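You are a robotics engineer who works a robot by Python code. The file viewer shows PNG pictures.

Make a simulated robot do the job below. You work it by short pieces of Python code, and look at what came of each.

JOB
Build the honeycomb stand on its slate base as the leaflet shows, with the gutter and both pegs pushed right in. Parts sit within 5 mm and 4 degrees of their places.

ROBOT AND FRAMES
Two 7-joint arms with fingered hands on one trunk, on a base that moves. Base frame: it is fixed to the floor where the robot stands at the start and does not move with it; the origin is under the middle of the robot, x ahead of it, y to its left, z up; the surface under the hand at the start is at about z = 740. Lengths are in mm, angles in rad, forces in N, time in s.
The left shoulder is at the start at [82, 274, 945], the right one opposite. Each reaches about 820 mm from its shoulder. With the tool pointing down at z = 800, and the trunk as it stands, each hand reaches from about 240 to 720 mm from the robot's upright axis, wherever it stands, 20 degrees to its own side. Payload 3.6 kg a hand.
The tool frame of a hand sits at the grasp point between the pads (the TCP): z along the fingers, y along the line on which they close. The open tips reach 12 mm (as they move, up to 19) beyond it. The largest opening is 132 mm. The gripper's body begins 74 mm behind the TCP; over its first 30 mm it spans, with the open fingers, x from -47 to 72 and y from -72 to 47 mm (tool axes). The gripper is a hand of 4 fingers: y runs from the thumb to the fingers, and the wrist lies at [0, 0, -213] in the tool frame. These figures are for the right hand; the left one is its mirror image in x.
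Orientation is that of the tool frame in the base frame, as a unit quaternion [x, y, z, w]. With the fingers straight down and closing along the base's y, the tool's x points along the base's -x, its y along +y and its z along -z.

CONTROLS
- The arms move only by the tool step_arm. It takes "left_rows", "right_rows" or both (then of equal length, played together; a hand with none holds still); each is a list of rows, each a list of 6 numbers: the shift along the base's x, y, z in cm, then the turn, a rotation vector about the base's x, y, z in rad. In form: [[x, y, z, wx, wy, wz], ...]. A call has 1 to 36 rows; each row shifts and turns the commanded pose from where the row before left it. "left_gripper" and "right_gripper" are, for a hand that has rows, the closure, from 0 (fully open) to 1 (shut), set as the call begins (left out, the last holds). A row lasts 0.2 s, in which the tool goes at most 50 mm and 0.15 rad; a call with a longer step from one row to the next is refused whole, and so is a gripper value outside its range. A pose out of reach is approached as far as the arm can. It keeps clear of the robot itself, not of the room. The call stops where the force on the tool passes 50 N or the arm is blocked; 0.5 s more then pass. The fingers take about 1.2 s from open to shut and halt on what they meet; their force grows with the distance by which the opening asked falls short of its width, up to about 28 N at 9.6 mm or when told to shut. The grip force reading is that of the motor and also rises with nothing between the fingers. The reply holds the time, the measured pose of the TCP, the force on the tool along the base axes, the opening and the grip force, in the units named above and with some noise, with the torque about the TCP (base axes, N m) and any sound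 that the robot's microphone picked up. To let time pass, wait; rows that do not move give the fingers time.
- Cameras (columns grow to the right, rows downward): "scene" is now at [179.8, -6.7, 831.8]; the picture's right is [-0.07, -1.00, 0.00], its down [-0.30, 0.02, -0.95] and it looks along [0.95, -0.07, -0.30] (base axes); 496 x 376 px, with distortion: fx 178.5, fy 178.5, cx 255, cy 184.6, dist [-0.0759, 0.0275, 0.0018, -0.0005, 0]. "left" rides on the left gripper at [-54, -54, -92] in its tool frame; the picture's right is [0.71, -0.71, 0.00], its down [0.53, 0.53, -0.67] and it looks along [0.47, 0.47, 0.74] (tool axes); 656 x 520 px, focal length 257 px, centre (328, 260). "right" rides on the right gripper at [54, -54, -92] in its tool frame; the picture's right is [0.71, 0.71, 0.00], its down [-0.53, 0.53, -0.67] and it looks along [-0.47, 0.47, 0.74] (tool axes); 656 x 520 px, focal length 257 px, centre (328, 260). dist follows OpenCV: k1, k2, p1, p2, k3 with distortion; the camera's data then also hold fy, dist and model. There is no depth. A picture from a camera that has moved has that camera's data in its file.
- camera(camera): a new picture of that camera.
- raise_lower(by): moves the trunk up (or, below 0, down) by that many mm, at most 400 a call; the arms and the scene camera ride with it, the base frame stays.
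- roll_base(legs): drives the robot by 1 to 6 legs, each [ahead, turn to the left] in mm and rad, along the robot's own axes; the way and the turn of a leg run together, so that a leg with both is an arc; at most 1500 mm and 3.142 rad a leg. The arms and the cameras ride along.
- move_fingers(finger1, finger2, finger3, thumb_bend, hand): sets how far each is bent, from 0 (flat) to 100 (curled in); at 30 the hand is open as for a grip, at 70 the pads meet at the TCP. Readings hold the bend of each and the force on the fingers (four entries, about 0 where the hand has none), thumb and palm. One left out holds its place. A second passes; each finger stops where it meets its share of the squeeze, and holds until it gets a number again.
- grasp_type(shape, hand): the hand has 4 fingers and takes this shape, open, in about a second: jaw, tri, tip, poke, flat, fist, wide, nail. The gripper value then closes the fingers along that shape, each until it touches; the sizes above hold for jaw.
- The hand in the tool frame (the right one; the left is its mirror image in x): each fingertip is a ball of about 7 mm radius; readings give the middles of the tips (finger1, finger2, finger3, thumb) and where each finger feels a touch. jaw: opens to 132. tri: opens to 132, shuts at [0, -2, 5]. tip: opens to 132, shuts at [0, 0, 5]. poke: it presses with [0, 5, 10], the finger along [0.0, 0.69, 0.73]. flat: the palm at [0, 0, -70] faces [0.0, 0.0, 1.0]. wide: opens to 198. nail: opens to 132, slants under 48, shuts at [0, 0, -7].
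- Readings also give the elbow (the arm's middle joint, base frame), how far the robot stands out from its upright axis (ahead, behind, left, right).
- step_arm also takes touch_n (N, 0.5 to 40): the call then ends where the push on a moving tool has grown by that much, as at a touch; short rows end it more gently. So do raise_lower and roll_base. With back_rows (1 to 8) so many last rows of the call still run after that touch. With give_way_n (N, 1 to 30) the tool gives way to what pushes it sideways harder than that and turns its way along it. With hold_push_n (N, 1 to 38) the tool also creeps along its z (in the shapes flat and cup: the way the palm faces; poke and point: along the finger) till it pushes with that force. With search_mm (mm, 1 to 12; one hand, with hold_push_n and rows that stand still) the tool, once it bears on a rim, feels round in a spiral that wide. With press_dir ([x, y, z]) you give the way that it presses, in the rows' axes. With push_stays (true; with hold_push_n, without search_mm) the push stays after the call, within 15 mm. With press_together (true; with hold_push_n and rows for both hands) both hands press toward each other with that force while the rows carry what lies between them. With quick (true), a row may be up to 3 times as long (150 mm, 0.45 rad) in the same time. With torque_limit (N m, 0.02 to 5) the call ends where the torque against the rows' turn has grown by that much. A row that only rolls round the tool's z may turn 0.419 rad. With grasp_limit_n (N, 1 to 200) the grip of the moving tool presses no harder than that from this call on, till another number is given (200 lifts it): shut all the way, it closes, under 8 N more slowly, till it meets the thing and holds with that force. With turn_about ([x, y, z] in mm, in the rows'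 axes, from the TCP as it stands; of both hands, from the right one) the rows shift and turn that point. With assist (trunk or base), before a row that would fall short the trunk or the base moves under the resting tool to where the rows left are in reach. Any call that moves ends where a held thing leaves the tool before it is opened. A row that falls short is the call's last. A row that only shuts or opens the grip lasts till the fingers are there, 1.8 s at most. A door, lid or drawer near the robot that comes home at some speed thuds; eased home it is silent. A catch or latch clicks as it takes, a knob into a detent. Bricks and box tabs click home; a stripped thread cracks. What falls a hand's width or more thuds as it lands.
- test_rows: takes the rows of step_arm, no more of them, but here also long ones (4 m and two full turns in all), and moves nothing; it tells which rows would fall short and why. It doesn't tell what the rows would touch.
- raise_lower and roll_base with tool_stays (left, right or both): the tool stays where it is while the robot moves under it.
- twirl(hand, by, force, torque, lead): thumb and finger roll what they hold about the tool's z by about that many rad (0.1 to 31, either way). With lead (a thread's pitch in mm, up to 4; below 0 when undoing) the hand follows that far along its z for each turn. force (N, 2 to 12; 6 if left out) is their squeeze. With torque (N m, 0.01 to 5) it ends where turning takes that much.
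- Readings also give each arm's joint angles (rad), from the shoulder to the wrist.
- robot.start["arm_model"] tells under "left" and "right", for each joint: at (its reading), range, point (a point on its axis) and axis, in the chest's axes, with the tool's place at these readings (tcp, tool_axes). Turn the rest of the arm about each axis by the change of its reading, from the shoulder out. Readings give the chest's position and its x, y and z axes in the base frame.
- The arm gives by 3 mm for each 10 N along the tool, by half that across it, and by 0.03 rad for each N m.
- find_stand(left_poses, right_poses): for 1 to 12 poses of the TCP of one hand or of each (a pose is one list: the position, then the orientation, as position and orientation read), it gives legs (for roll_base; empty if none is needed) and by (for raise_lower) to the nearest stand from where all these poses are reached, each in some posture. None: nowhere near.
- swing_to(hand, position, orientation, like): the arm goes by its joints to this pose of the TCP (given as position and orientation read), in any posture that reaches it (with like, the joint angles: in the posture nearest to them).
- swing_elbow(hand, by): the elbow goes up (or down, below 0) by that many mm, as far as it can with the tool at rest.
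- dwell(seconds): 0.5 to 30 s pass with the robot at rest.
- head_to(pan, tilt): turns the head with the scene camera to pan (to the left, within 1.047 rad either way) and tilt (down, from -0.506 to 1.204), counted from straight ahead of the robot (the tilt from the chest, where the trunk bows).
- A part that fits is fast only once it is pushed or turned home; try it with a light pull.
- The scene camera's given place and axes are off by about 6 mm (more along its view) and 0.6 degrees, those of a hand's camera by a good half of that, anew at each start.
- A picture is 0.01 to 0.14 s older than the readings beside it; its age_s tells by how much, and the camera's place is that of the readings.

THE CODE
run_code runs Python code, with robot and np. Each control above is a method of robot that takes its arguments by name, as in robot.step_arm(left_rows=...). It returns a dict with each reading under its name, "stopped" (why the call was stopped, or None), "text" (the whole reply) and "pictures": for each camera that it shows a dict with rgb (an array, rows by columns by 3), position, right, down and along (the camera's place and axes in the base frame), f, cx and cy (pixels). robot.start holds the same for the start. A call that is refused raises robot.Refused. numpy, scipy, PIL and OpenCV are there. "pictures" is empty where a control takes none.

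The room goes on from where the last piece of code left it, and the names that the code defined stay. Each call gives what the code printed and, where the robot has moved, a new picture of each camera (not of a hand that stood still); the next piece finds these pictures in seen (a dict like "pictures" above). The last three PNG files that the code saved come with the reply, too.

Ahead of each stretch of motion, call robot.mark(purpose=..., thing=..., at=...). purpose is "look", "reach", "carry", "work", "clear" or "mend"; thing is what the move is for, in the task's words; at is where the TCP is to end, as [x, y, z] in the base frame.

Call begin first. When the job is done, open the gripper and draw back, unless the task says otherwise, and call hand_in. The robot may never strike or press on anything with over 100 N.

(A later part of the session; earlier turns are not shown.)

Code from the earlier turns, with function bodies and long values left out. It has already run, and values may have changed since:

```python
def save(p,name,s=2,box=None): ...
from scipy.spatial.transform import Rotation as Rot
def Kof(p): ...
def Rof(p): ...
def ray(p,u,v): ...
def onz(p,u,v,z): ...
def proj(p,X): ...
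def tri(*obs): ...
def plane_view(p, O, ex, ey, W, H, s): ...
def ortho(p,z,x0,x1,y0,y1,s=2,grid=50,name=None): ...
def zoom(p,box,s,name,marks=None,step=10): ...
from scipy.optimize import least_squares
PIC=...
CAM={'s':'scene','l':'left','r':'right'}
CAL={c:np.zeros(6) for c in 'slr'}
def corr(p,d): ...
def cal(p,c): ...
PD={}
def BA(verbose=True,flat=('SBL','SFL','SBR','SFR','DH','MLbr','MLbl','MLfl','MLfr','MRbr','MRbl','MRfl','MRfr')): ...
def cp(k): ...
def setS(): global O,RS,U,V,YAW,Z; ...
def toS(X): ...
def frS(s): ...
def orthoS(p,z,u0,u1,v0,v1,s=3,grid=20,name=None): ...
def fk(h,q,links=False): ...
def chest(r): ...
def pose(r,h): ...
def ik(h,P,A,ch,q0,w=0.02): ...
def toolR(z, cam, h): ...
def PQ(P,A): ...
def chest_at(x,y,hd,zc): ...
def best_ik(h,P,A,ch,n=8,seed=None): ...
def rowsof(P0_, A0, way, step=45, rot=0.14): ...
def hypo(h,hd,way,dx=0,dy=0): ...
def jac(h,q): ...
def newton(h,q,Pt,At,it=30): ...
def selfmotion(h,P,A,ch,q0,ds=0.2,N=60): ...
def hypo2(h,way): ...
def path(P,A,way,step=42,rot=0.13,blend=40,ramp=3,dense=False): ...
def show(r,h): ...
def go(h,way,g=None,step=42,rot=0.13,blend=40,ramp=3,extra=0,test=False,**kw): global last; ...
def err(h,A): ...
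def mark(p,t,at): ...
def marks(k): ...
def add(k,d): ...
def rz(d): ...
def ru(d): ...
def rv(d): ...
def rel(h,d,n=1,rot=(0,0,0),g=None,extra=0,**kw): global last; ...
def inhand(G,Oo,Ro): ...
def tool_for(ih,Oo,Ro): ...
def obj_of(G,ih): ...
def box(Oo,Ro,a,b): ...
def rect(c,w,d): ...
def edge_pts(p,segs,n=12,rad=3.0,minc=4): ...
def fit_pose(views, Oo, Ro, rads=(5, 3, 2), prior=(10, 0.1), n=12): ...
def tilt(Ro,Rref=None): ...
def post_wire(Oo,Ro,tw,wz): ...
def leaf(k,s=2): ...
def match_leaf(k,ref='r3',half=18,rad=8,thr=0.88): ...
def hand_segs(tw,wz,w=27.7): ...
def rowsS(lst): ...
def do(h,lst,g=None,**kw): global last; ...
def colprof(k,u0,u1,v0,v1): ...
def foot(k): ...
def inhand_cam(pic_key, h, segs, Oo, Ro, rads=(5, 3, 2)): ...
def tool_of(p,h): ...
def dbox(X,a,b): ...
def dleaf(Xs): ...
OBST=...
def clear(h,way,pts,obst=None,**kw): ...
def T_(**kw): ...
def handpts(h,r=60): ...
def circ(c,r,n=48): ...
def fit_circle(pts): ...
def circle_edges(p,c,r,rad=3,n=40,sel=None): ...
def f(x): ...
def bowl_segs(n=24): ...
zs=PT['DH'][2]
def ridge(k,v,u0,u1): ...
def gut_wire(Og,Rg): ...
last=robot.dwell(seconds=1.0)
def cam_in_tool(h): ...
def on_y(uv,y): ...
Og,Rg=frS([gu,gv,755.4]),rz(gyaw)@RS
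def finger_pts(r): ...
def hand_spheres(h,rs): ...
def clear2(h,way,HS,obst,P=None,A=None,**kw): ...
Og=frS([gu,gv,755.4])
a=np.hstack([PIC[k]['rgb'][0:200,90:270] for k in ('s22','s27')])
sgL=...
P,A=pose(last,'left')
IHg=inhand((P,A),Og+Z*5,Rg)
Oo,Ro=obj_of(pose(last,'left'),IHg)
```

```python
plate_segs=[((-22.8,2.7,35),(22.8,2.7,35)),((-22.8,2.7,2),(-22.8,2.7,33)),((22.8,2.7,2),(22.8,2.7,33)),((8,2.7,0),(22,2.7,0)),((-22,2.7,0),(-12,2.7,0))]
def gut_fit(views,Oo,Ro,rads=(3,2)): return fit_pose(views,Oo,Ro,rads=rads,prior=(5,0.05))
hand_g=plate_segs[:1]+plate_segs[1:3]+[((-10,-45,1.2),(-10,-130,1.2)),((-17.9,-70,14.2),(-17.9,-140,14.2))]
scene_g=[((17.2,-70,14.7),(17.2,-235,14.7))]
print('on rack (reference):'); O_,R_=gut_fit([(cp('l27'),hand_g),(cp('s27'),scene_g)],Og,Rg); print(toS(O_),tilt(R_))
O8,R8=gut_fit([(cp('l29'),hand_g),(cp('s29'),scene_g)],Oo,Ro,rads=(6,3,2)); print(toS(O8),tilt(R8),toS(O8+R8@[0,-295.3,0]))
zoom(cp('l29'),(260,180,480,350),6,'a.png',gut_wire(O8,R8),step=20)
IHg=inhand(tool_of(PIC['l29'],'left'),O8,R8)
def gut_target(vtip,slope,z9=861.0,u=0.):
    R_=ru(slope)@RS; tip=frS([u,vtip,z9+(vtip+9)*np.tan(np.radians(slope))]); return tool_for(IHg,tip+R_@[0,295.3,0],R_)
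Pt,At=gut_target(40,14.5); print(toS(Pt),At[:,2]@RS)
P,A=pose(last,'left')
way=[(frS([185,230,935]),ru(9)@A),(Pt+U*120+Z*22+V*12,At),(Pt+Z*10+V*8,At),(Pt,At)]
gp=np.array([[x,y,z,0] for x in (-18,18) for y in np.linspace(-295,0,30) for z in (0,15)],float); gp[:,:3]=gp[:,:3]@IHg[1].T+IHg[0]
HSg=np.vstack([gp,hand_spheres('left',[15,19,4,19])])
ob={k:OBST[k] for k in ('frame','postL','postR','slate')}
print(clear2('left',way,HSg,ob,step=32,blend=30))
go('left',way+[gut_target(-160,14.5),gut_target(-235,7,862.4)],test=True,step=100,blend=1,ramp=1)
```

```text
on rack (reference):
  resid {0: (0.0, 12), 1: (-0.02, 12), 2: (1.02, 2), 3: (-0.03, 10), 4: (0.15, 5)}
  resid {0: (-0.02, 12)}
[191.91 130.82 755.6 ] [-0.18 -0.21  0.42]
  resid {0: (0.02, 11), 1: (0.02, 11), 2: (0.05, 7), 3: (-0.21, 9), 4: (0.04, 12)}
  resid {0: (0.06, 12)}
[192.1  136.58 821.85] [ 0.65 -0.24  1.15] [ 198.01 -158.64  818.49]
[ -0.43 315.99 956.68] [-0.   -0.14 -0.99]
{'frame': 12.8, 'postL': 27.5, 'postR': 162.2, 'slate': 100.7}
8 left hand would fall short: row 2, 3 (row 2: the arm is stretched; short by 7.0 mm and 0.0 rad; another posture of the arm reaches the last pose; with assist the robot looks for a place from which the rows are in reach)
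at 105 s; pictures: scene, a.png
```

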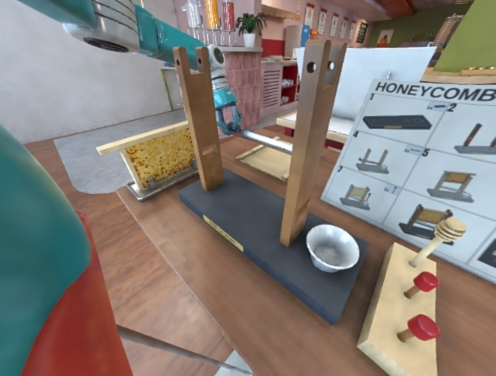

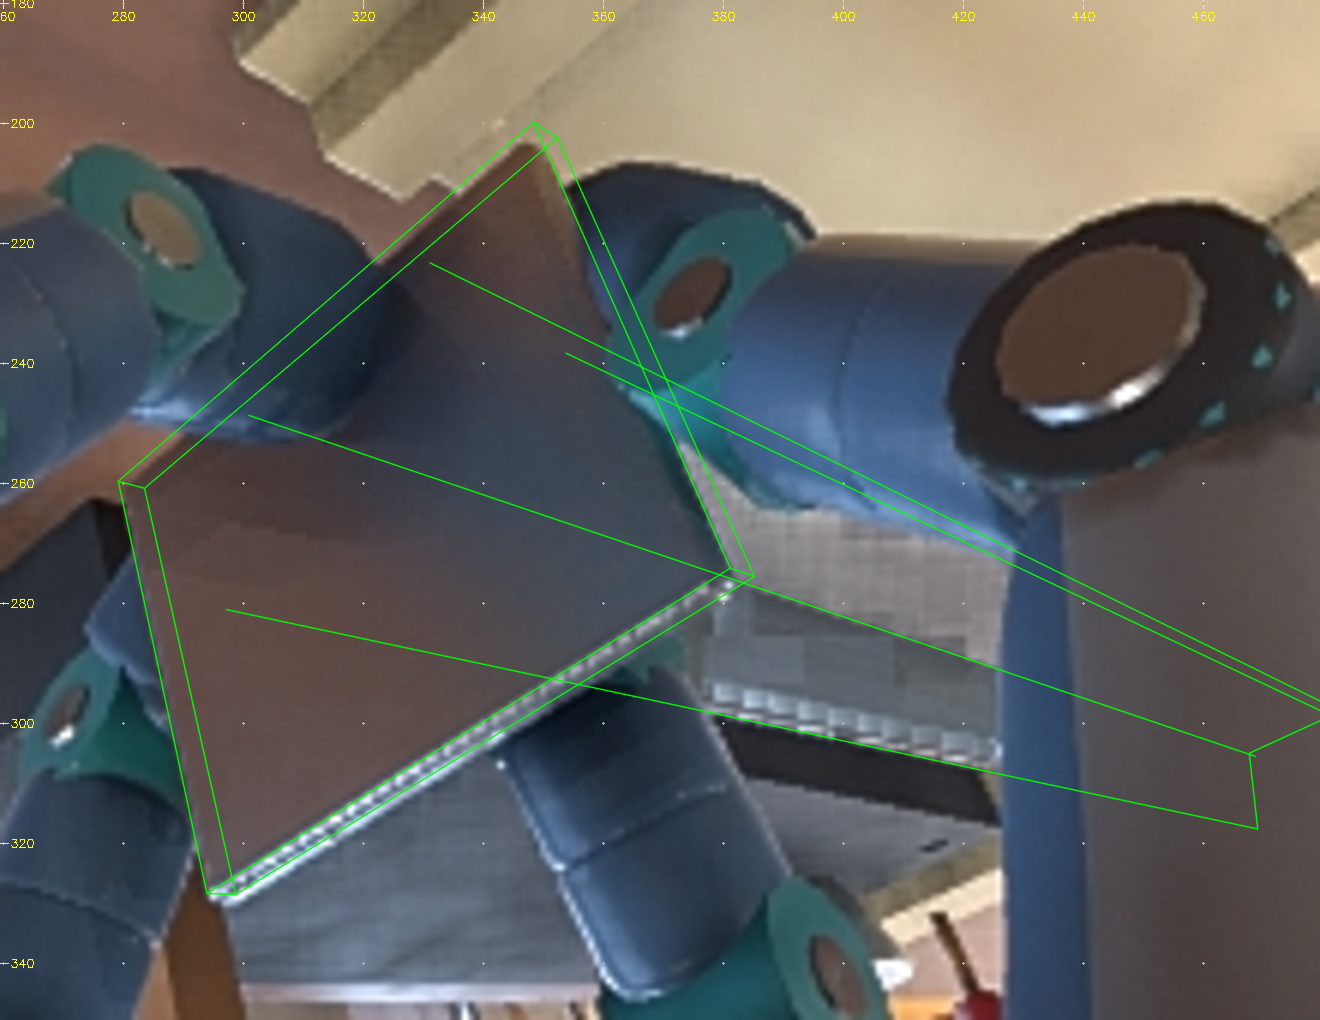

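```python
way=[(frS([172,190,935]),ru(8)@A),(Pt+U*85+Z*22+V*2,At),(Pt+Z*10+V*4,At),(Pt,At)]
print(clear2('left',way,HSg,ob,step=30,blend=25))
t=robot.test_rows(left_rows=path(P,A,way,step=30,blend=25))['text'].split('\n')[0]; print(t)
if t.startswith('every'):
    mark('carry','the gutter',Pt)
    go('left',way,step=30,blend=25,extra=2); print(err('left',At))
    for k,c_ in (('l30','left'),('s30','scene'),('r30','right')): PIC[k]=robot.camera(camera=c_)['pictures'][c_]
    Oo,Ro=obj_of(pose(last,'left'),IHg)
    zoom(cp('l30'),(260,180,480,400),5,'a.png',gut_wire(Oo,Ro),step=20)
    zoom(cp('s30'),(120,60,240,170),11,'b.png',gut_wire(Oo,Ro))
    zoom(cp('r30'),(305,350,385,425),14,'c.png',gut_wire(Oo,Ro))
```

```text
{'frame': 12.8, 'postL': 27.5, 'postR': 162.2, 'slate': 100.7}
every row is in reach
t 109.2 stopped: None | S [ -0.83 315.34 957.  ] F [-0.2   0.68 -0.1 ] T [ 0.16  0.01 -0.02] w 24.7 gf 23.4
  q [0.679, 1.799, -1.065, 1.196, -1.044, 1.347, -0.452] elbowS [-248.  208. 1242.] ff [19.8, 19.4, 15.9, 0.1, 20.1, 0.1]
  > left_touch: [[-10.6, 0.3, 3.9], [-0.2, 16.4, 2.3], [-6.2, 0.4, -2.0], [-0.1, -15.8, 1.6]]
[-0.01 -0.03 -0.17]
at 109 s; pictures: scene, left, a.png, b.png, c.png
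```

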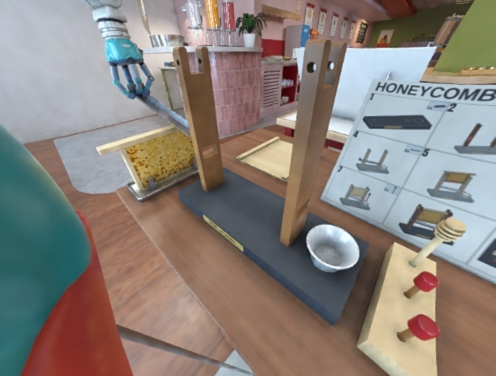

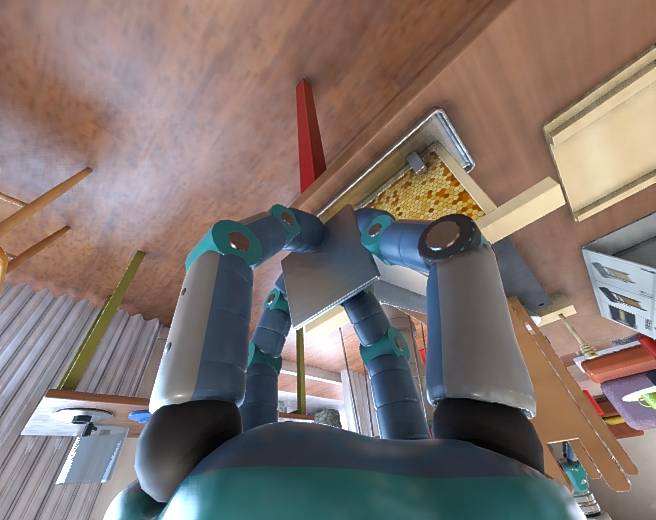

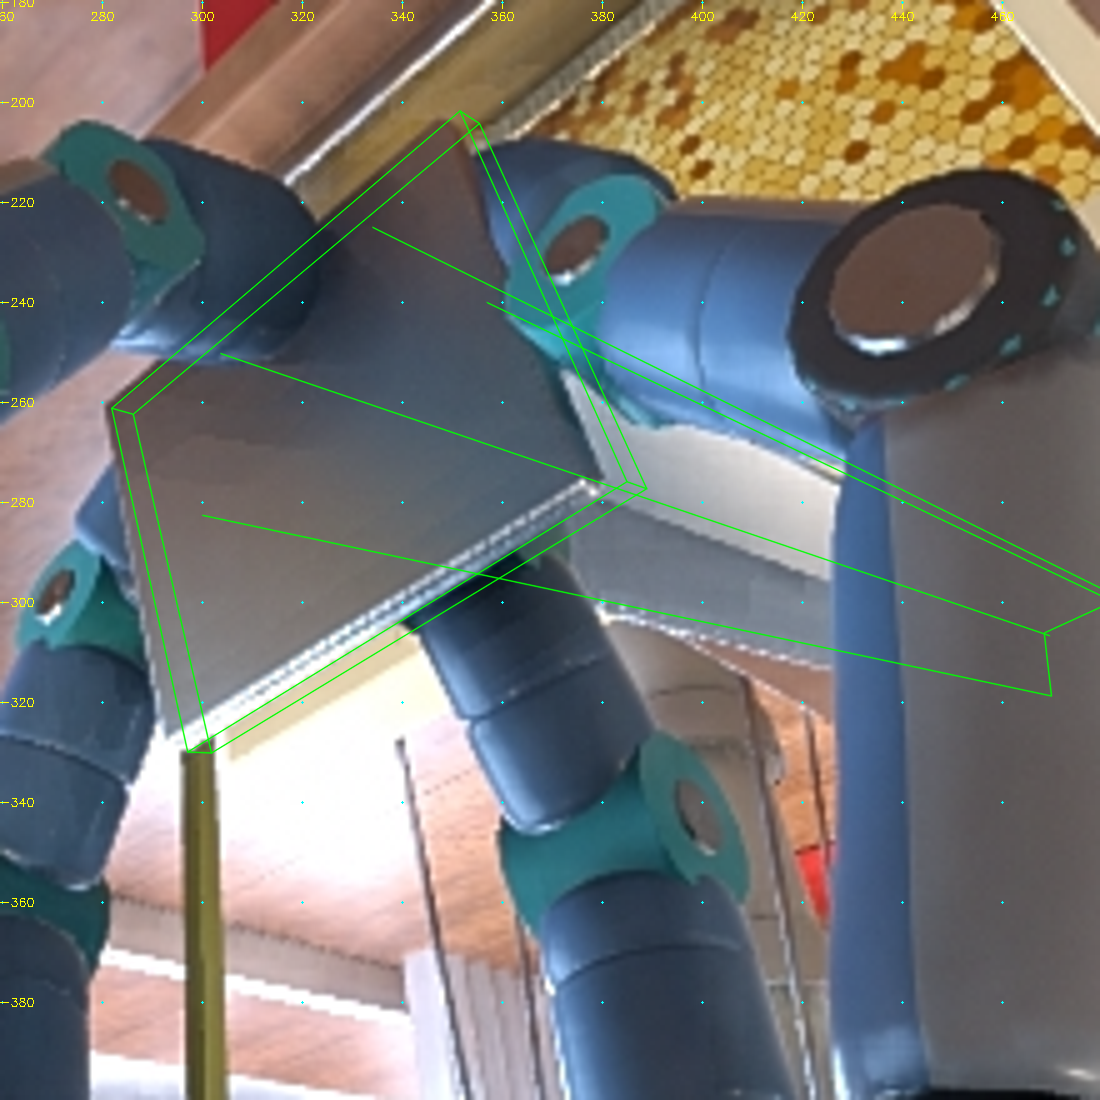

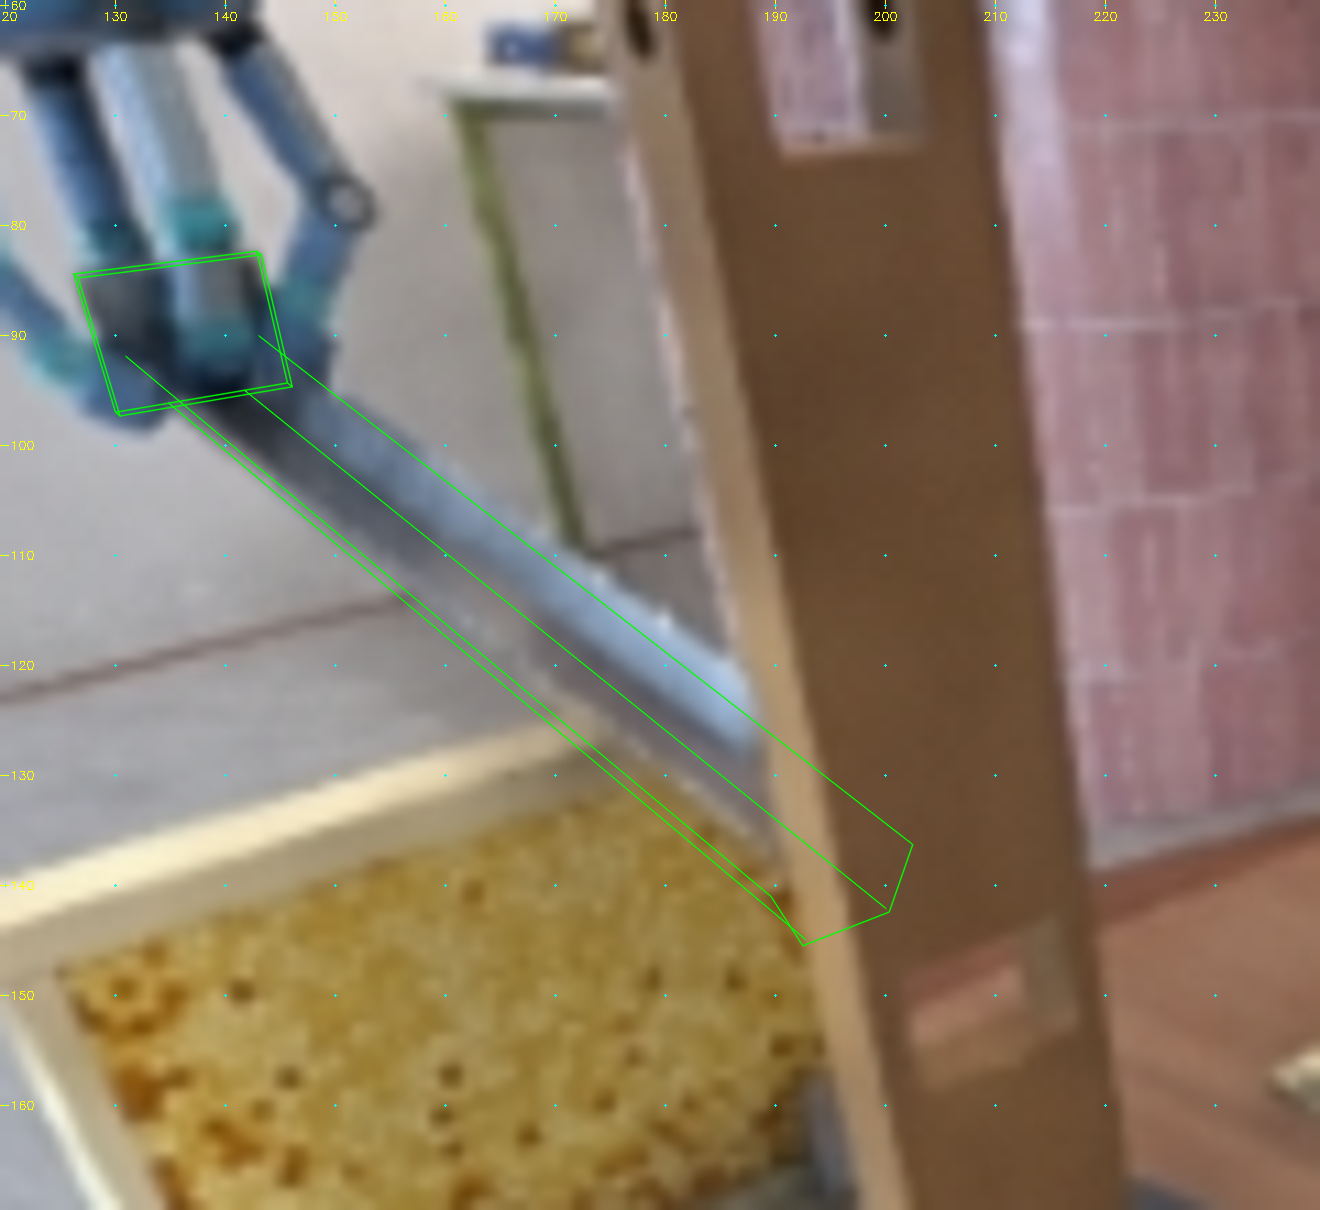

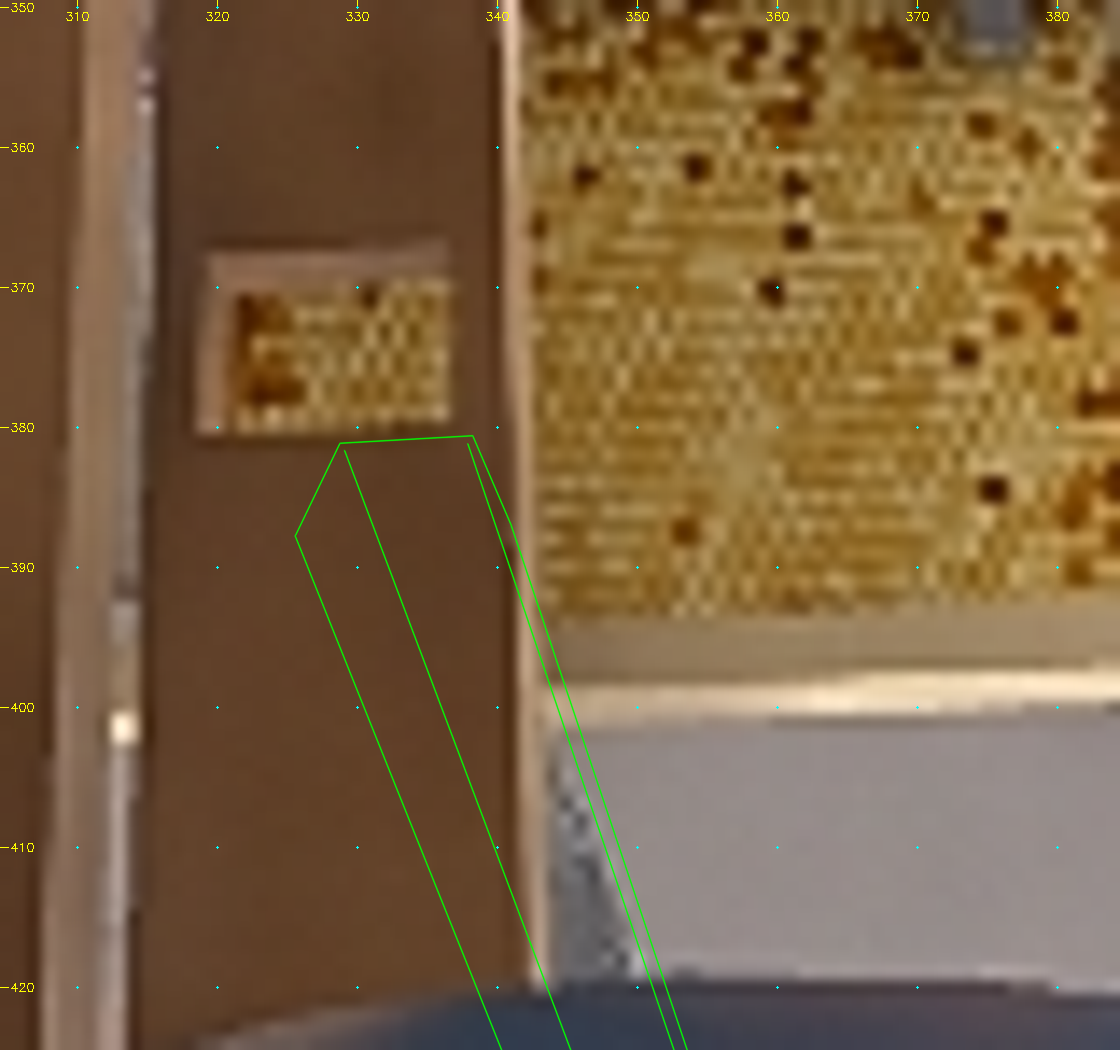

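```python
def snap(key,n=8):
    c_=CAM[key[0]]; ps=[robot.camera(camera=c_)['pictures'][c_] for i in range(n)]
    p=dict(ps[-1]); p['rgb']=np.clip(np.mean([q['rgb'].astype(float) for q in ps],0)+0.5,0,255).astype(np.uint8)
    for k in ('position','right','down','along'): p[k]=np.mean([q[k] for q in ps],0)
    p['spread']=(np.std([q['position'] for q in ps],0),np.degrees(np.std([q['along'] for q in ps],0)))
    PIC[key]=p; PD.pop(key,None); return p
for k in ('l31','s31','r31'): print(k,snap(k)['spread'])
zoom(cp('l31'),(270,190,440,340),8,'a.png')
zoom(cp('s31'),(120,70,230,165),12,'b.png',post_wire(frS([0,0,749.8]),RS,39.5,121.3))
zoom(cp('r31'),(305,355,365,425),16,'c.png',post_wire(frS([0,0,749.8]),RS,39.5,121.3))
```

```text
l31 (array([0., 0., 0.]), array([0., 0., 0.]))
s31 (array([0., 0., 0.]), array([0., 0., 0.]))
r31 (array([0., 0., 0.]), array([0., 0., 0.]))
at 109 s; pictures: a.png, b.png, c.png
```

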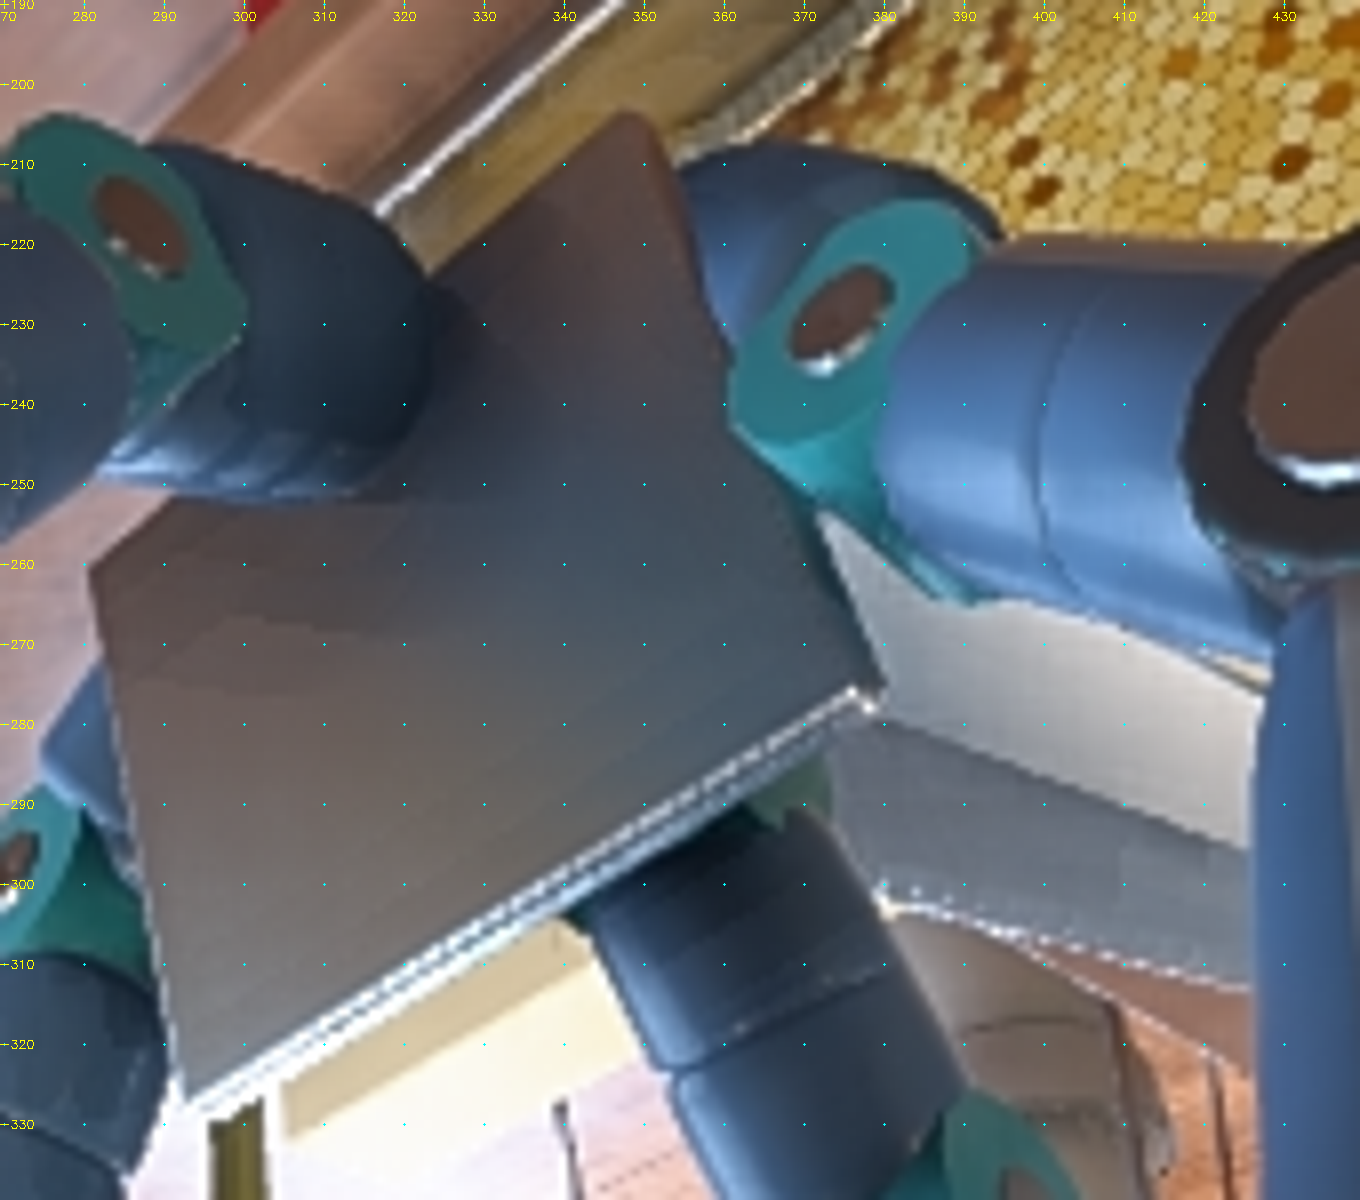

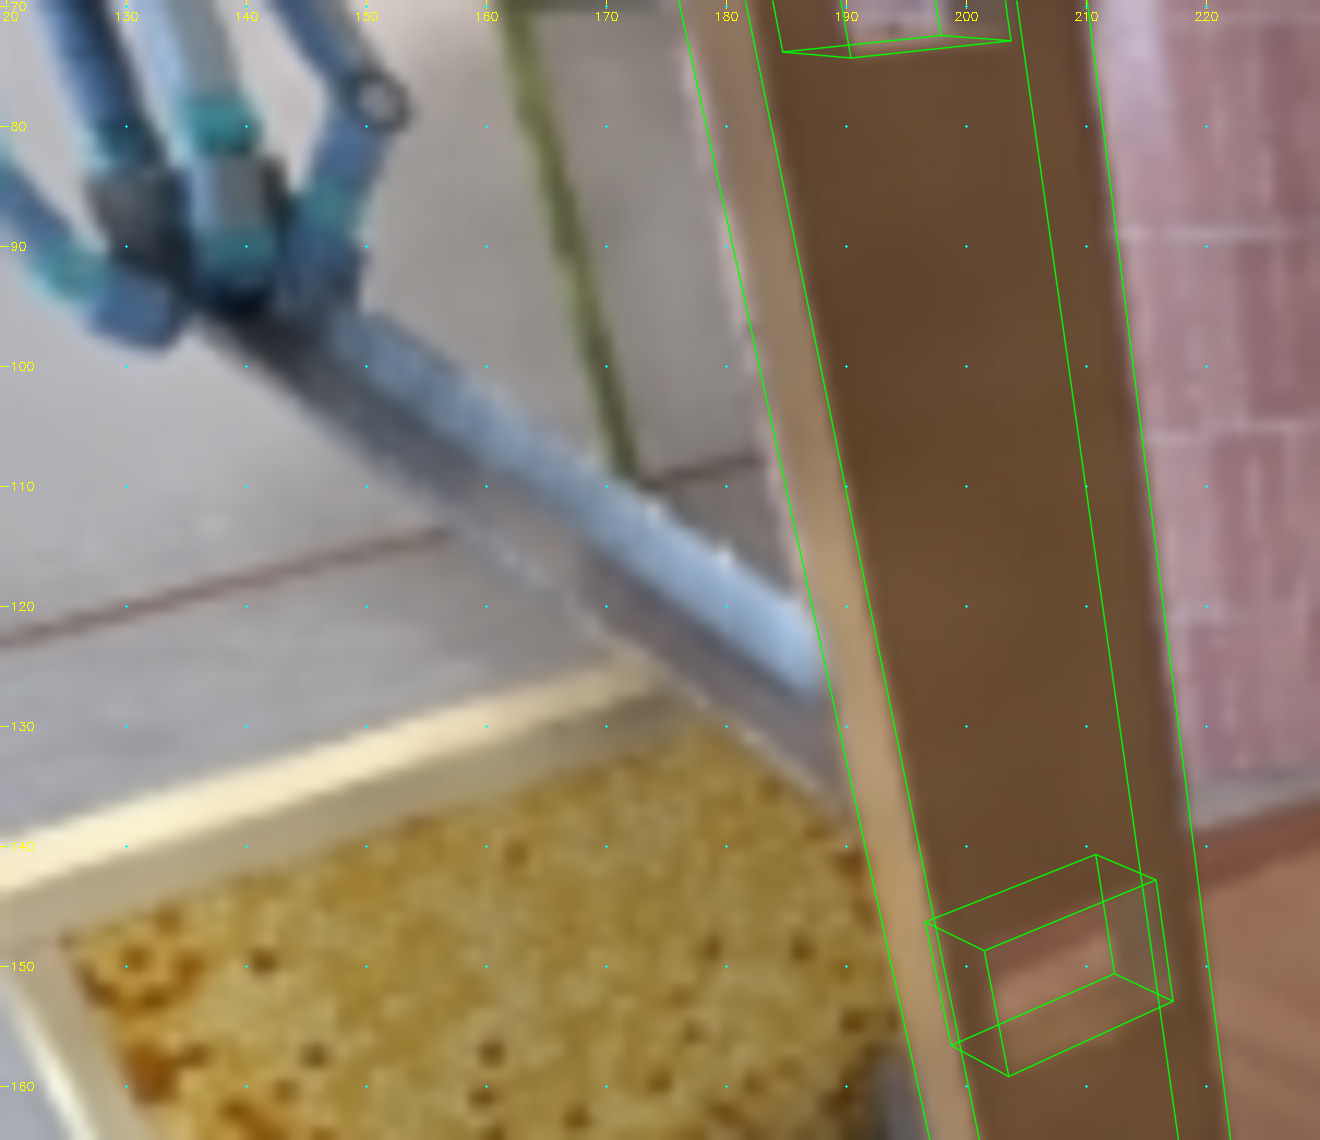

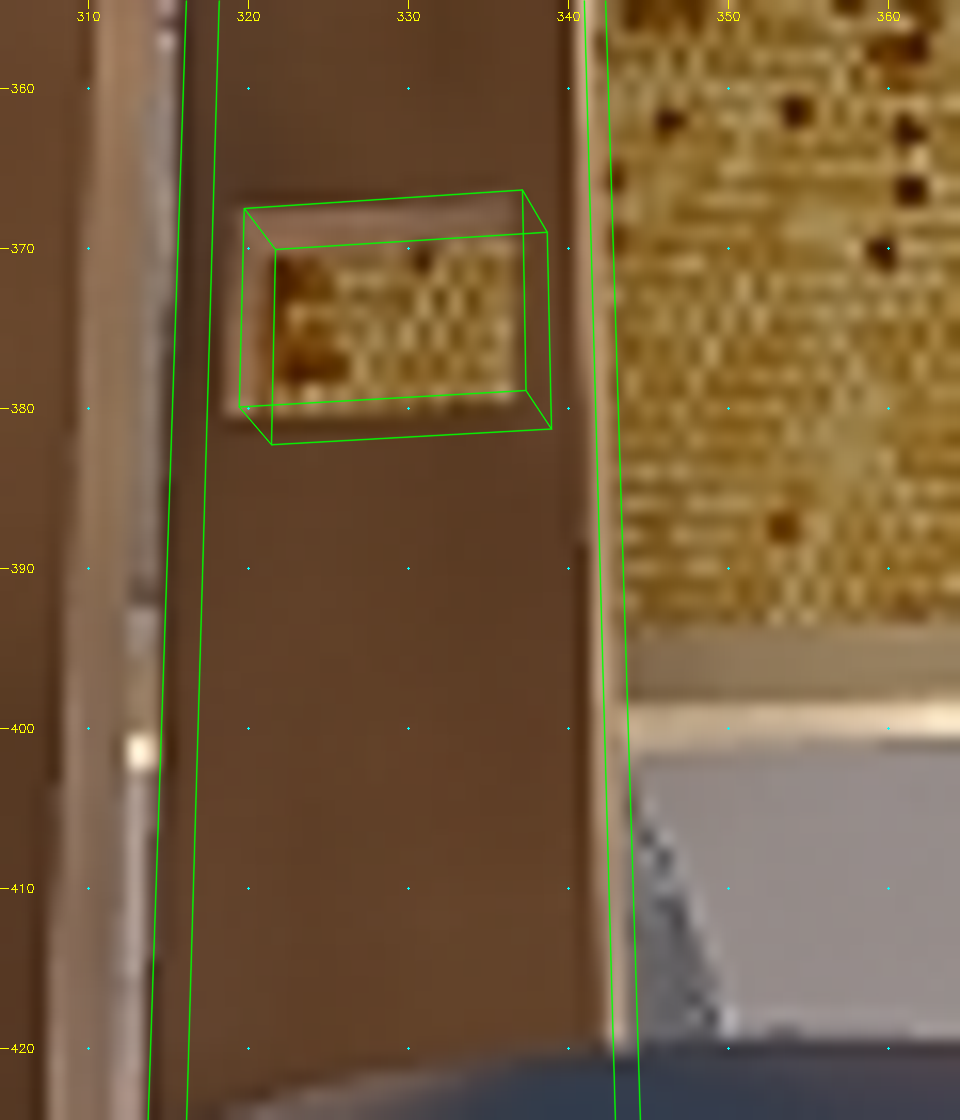

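```python
def trim(key,segs_world,rads=(2.5,2),n=14,trans=False):
    # small rotation of one picture so that known static edges fit
    PD[key]=np.zeros(6)
    for rad in rads:
        p=cp(key); e=edge_pts(p,segs_world,n,rad); M=np.array([segs_world[si][0]+(segs_world[si][1]-segs_world[si][0])*t for si,t,_,_ in e]); q=np.array([k[2] for k in e]); nn=np.array([k[3] for k in e]); si=np.array([k[0] for k in e])
        f=lambda d: np.r_[((proj(corr(PIC[key],CAL[key[0]]+d),M)-q)*nn).sum(1)/0.4,d/np.r_[.5,.5,.5,.002,.002,.002]]
        PD[key]=least_squares(f,PD[key],loss='cauchy',x_scale=[1,1,1,.003,.003,.003]).x
    r_=((proj(cp(key),M)-q)*nn).sum(1); print(key,'trim',np.round(PD[key][:3],2),np.round(np.degrees(PD[key][3:]),2),{int(i):round(float(np.median(r_[si==i])),2) for i in np.unique(si)})
def W(o,segs): return [(frS(np.add(a,o)),frS(np.add(b,o))) for a,b in segs]
oL=(0,0,749.8); oR=(0,-230.3,749.8)
slate_e=W((0,0,0),[((-74.8,40,zs),(-74.8,-340,zs)),((-70,-350.5,zs),(70,-350.5,zs))])
sc_static=W(oL,[((27.7,-9,30),(27.7,-9,300)),((-27.7,9,30),(-27.7,9,120)),((-27.7,9,200),(-27.7,9,300)),((-27.7,-9,25),(27.7,-9,25))])+W(oR,[((-27.7,9,30),(-27.7,9,300)),((27.7,-9,110),(27.7,-9,300)),((-27.7,9,25),(-27.7,-9,25))])+slate_e[:1]
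trim('s31',sc_static)
rr_static=W(oL,[((-19,9,108.8),(19,9,108.8)),((-19,-9,133.8),(19,-9,133.8)),((-19,-9,111),(-19,-9,132)),((19,9,111),(19,9,132)),((-27.7,9,40),(-27.7,9,200))])+W(oR,[((-19,9,81.2),(19,9,81.2)),((-19,-9,106.2),(19,-9,106.2)),((-19,-9,86),(-19,-9,104)),((19,9,83),(19,9,100))])
trim('r31',rr_static)
def fit_lines(obs,Oo,Ro,pts=(),prior=(5,0.06)):
    # obs: (picture, (x,z) of a line along the gutter, pixel, sigma); pts: (picture, model point, pixel, sigma)
    def ps(x): return Oo+x[:3],Rot.from_rotvec(x[3:]).as_matrix()@Ro
    def f(x):
        O_,R_=ps(x); r=[]
        for p,(a,b),uv,sg_ in obs:
            n_=np.cross(O_+R_@[a,0,b]-p['position'],R_[:,1]); n_/=np.linalg.norm(n_); r.append(ray(p,*uv)@n_*p['f']/sg_)
        for p,m,uv,sg_ in pts: r+=list((proj(p,O_+R_@m)[0]-uv)/sg_)
        return np.r_[r,x[:3]/prior[0],x[3:]/prior[1]]
    s=least_squares(f,np.zeros(6),x_scale=[1,1,1,.01,.01,.01]); O_,R_=ps(s.x)
    C=np.linalg.inv(s.jac.T@s.jac); t_=R_@[0,-295.3,0]; J=np.c_[np.eye(3),-np.array([[0,-t_[2],t_[1]],[t_[2],0,-t_[0]],[-t_[1],t_[0],0]])]
    print('res',np.round(s.fun[:-6],1)); print('tail',toS(O_),'tip',toS(O_+t_),'+-',np.sqrt(np.diag(RS.T@J@C@J.T@RS)),'tilt',tilt(R_)); return O_,R_
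l,s_,r_=cp('l31'),cp('s31'),cp('r31')
NR,FR,NF,FF=(-17.2,14.7),(17.2,14.7),(-10,1.2),(10,1.2)
obs=[(l,NF,(380,280),.6),(l,NF,(425.5,296),.6),(l,NR,(385,302.6),.6),(l,NR,(425,313.3),.6),(l,(16.4,14.7),(426,276),1),
     (s_,FR,(174,112),.4),(s_,FR,(180,116),.4),(s_,(17.9,14.7),(151,95.7),.4),(s_,NR,(162,116),.4),(s_,NR,(188,136),.4),(s_,FF,(168,116),.5),(s_,FF,(186.5,127.7),.4),
     (r_,(-17.9,14.5),(344.3,402.3),.4),(r_,(-17.9,14.5),(350,419),.4)]
pts=[(l,np.array([22.8,2.7,0]),(347.5,203),1.5),(l,np.array([-22.8,2.7,0]),(280.3,261.3),1.5),(l,np.array([22.8,2.7,35]),(376.8,275.5),1.5),(l,np.array([-22.8,2.7,35]),(291.5,327.3),1.5)]
O9,R9=fit_lines(obs,Oo,Ro,pts)
zoom(l,(270,190,440,340),6,'a.png',gut_wire(O9,R9)); zoom(s_,(120,70,230,165),10,'b.png',gut_wire(O9,R9))
```

```text
s31 trim [-1.5   0.   -0.09] [ 0.2   0.17 -0.06] {0: 0.09, 1: 0.04, 2: -0.21, 3: 0.0, 4: -0.04, 5: 0.05, 6: -0.09, 7: 0.18}
r31 trim [ 0.01 -0.44  0.33] [ 0.09  0.04 -0.7 ] {0: -0.03, 1: -0.01, 2: 0.91, 3: -1.31, 4: -0.15, 5: -0.18, 6: 0.17, 7: 0.19, 8: -0.17}
res [-1.7 -0.3  1.7  0.8  1.7  1.1  1.5  1.3  1.   0.3 -1.2  1.6 -3.  -1.8  0.5 -0.5 -0.1 -0.9  0.1 -0.   0.   0.3]
tail [ -1.81 325.18 946.63] tip [ -0.54  36.48 884.57] +- [0.64 0.83 0.75] tilt [12.13 -1.    0.14]
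at 109 s; pictures: a.png, b.png
```

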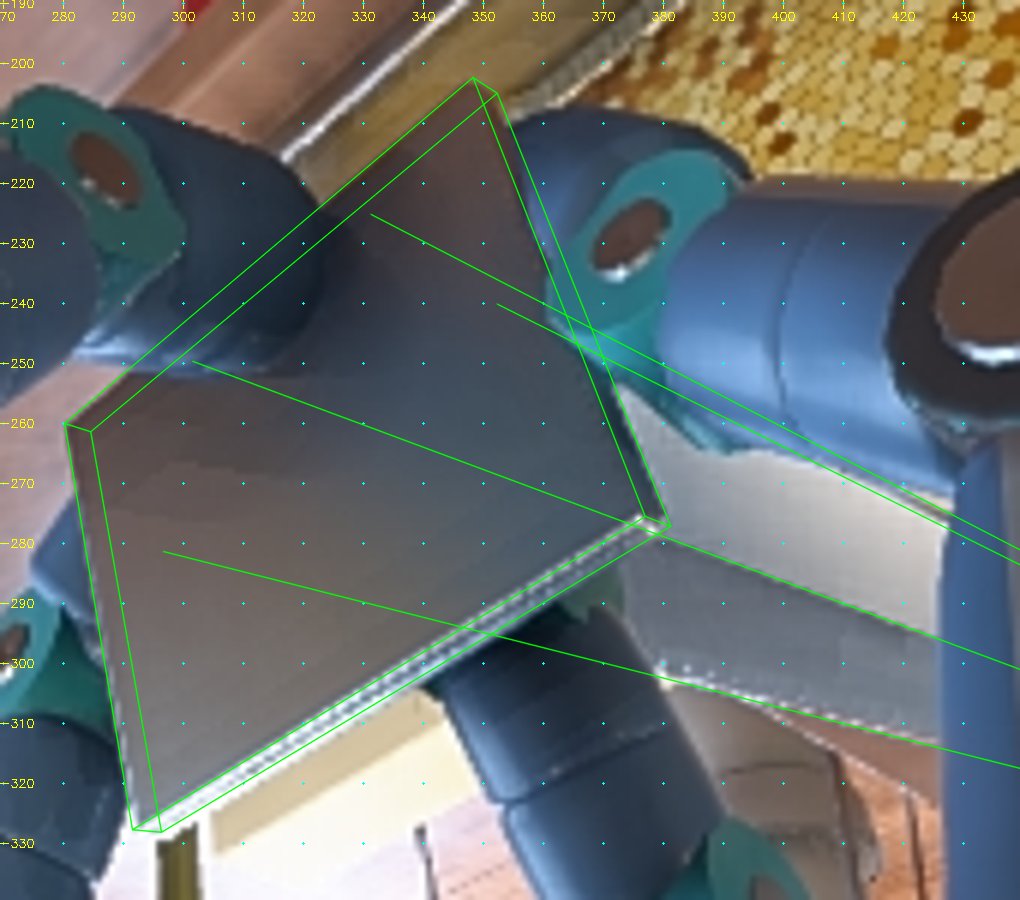

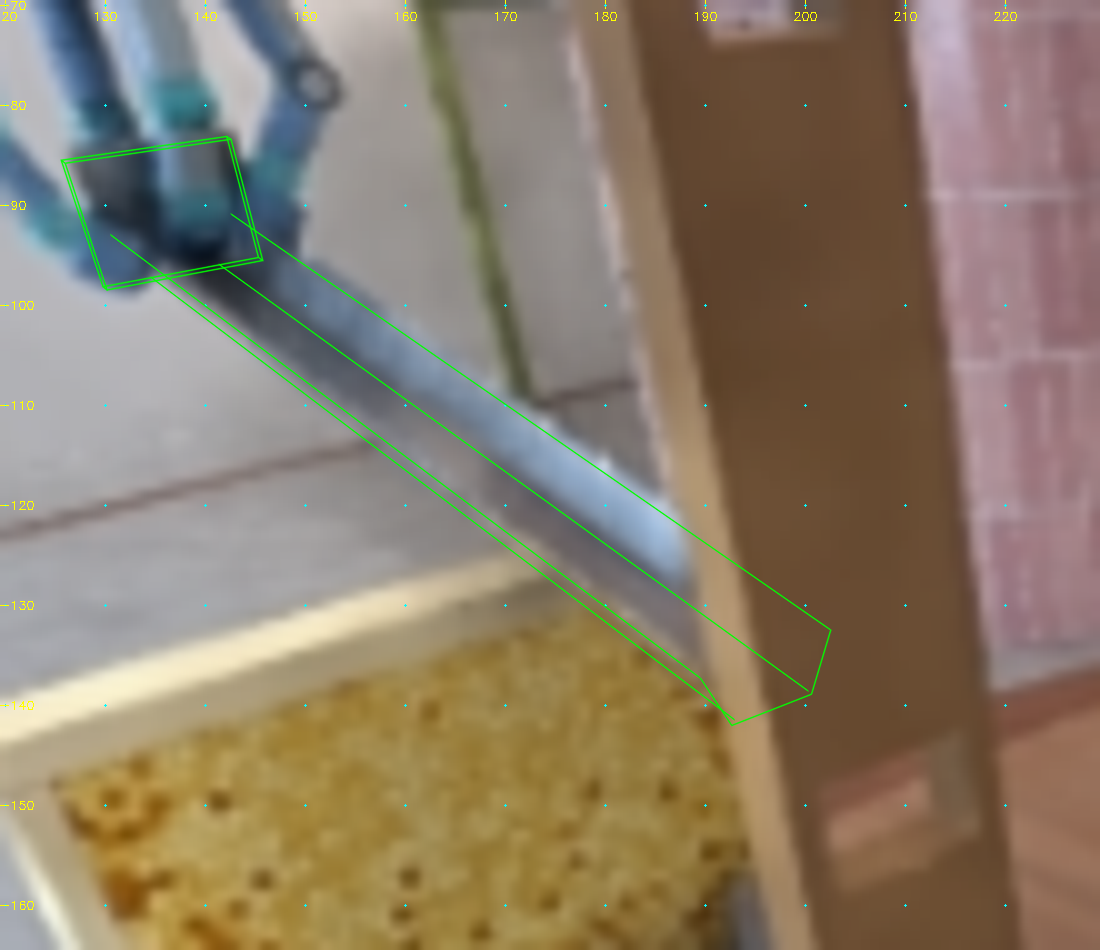

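```python
IHg=inhand(tool_of(PIC['l31'],'left'),O9,R9)
def gut_tip(u,v,z,slope,yaw=0,roll=0):
    R_=rz(yaw)@ru(slope)@rv(roll)@RS; return tool_for(IHg,frS([u,v,z])+R_@[0,295.3,0],R_)
def go_from_pic(h,key,way,**kw):
    # as go, but from the mean of the reading and the picture's pose
    global last
    P1,A1=pose(last,h);P2,A2=tool_of(PIC[key],h); L=dict(last); L[h+'_position']=(P1+P2)/2; L[h+'_orientation']=Rot.from_matrix([A1,A2]).mean().as_quat(); last=L
    return go(h,way,**kw)
Pt,At=gut_tip(0,18,863.0,14.7)
go_from_pic('left','l31',[(Pt,At)],step=10,rot=0.02,extra=1); print(err('left',At),toS(Pt))
def look3(n):
    for c_ in 'lsr': snap(c_+str(n),2)
    trim('s%d'%n,sc_static)
look3(32)
Oo,Ro=obj_of(tool_of(PIC['l32'],'left'),IHg); print(toS(Oo+Ro@[0,-295.3,0]),tilt(Ro))
zoom(cp('l32'),(270,190,440,340),6,'a.png',gut_wire(Oo,Ro)); zoom(cp('s32'),(130,85,230,170),12,'b.png',gut_wire(Oo,Ro)); zoom(cp('r32'),(305,355,365,425),16,'c.png')
```

```text
t 110.9 stopped: None | S [  0.36 295.39 948.4 ] F [ 0.29 -0.56 -0.7 ] T [ 0.12 -0.01 -0.02] w 24.9 gf 24.1
  q [0.675, 1.819, -1.065, 1.33, -1.11, 1.292, -0.33] elbowS [-252.  208. 1244.] ff [20.0, 19.9, 17.1, 0.0, 21.9, 0.0]
  > left_touch: [[-10.9, -0.8, 3.1], [-0.6, 16.5, 2.1], [-5.3, -0.8, -0.7], [0.2, -15.6, 1.5]]
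[-0.13  0.17 -0.1 ] [  0.76 294.66 947.45]
s32 trim [-1.24  0.01 -0.05] [ 0.2   0.12 -0.05] {0: 0.11, 1: 0.06, 2: -0.18, 3: 0.03, 4: -0.04, 5: 0.0, 6: -0.08, 7: 0.2}
[  1.18  18.26 863.45] [14.56  0.08 -0.15]
at 111 s; pictures: scene, left, a.png, b.png, c.png
```

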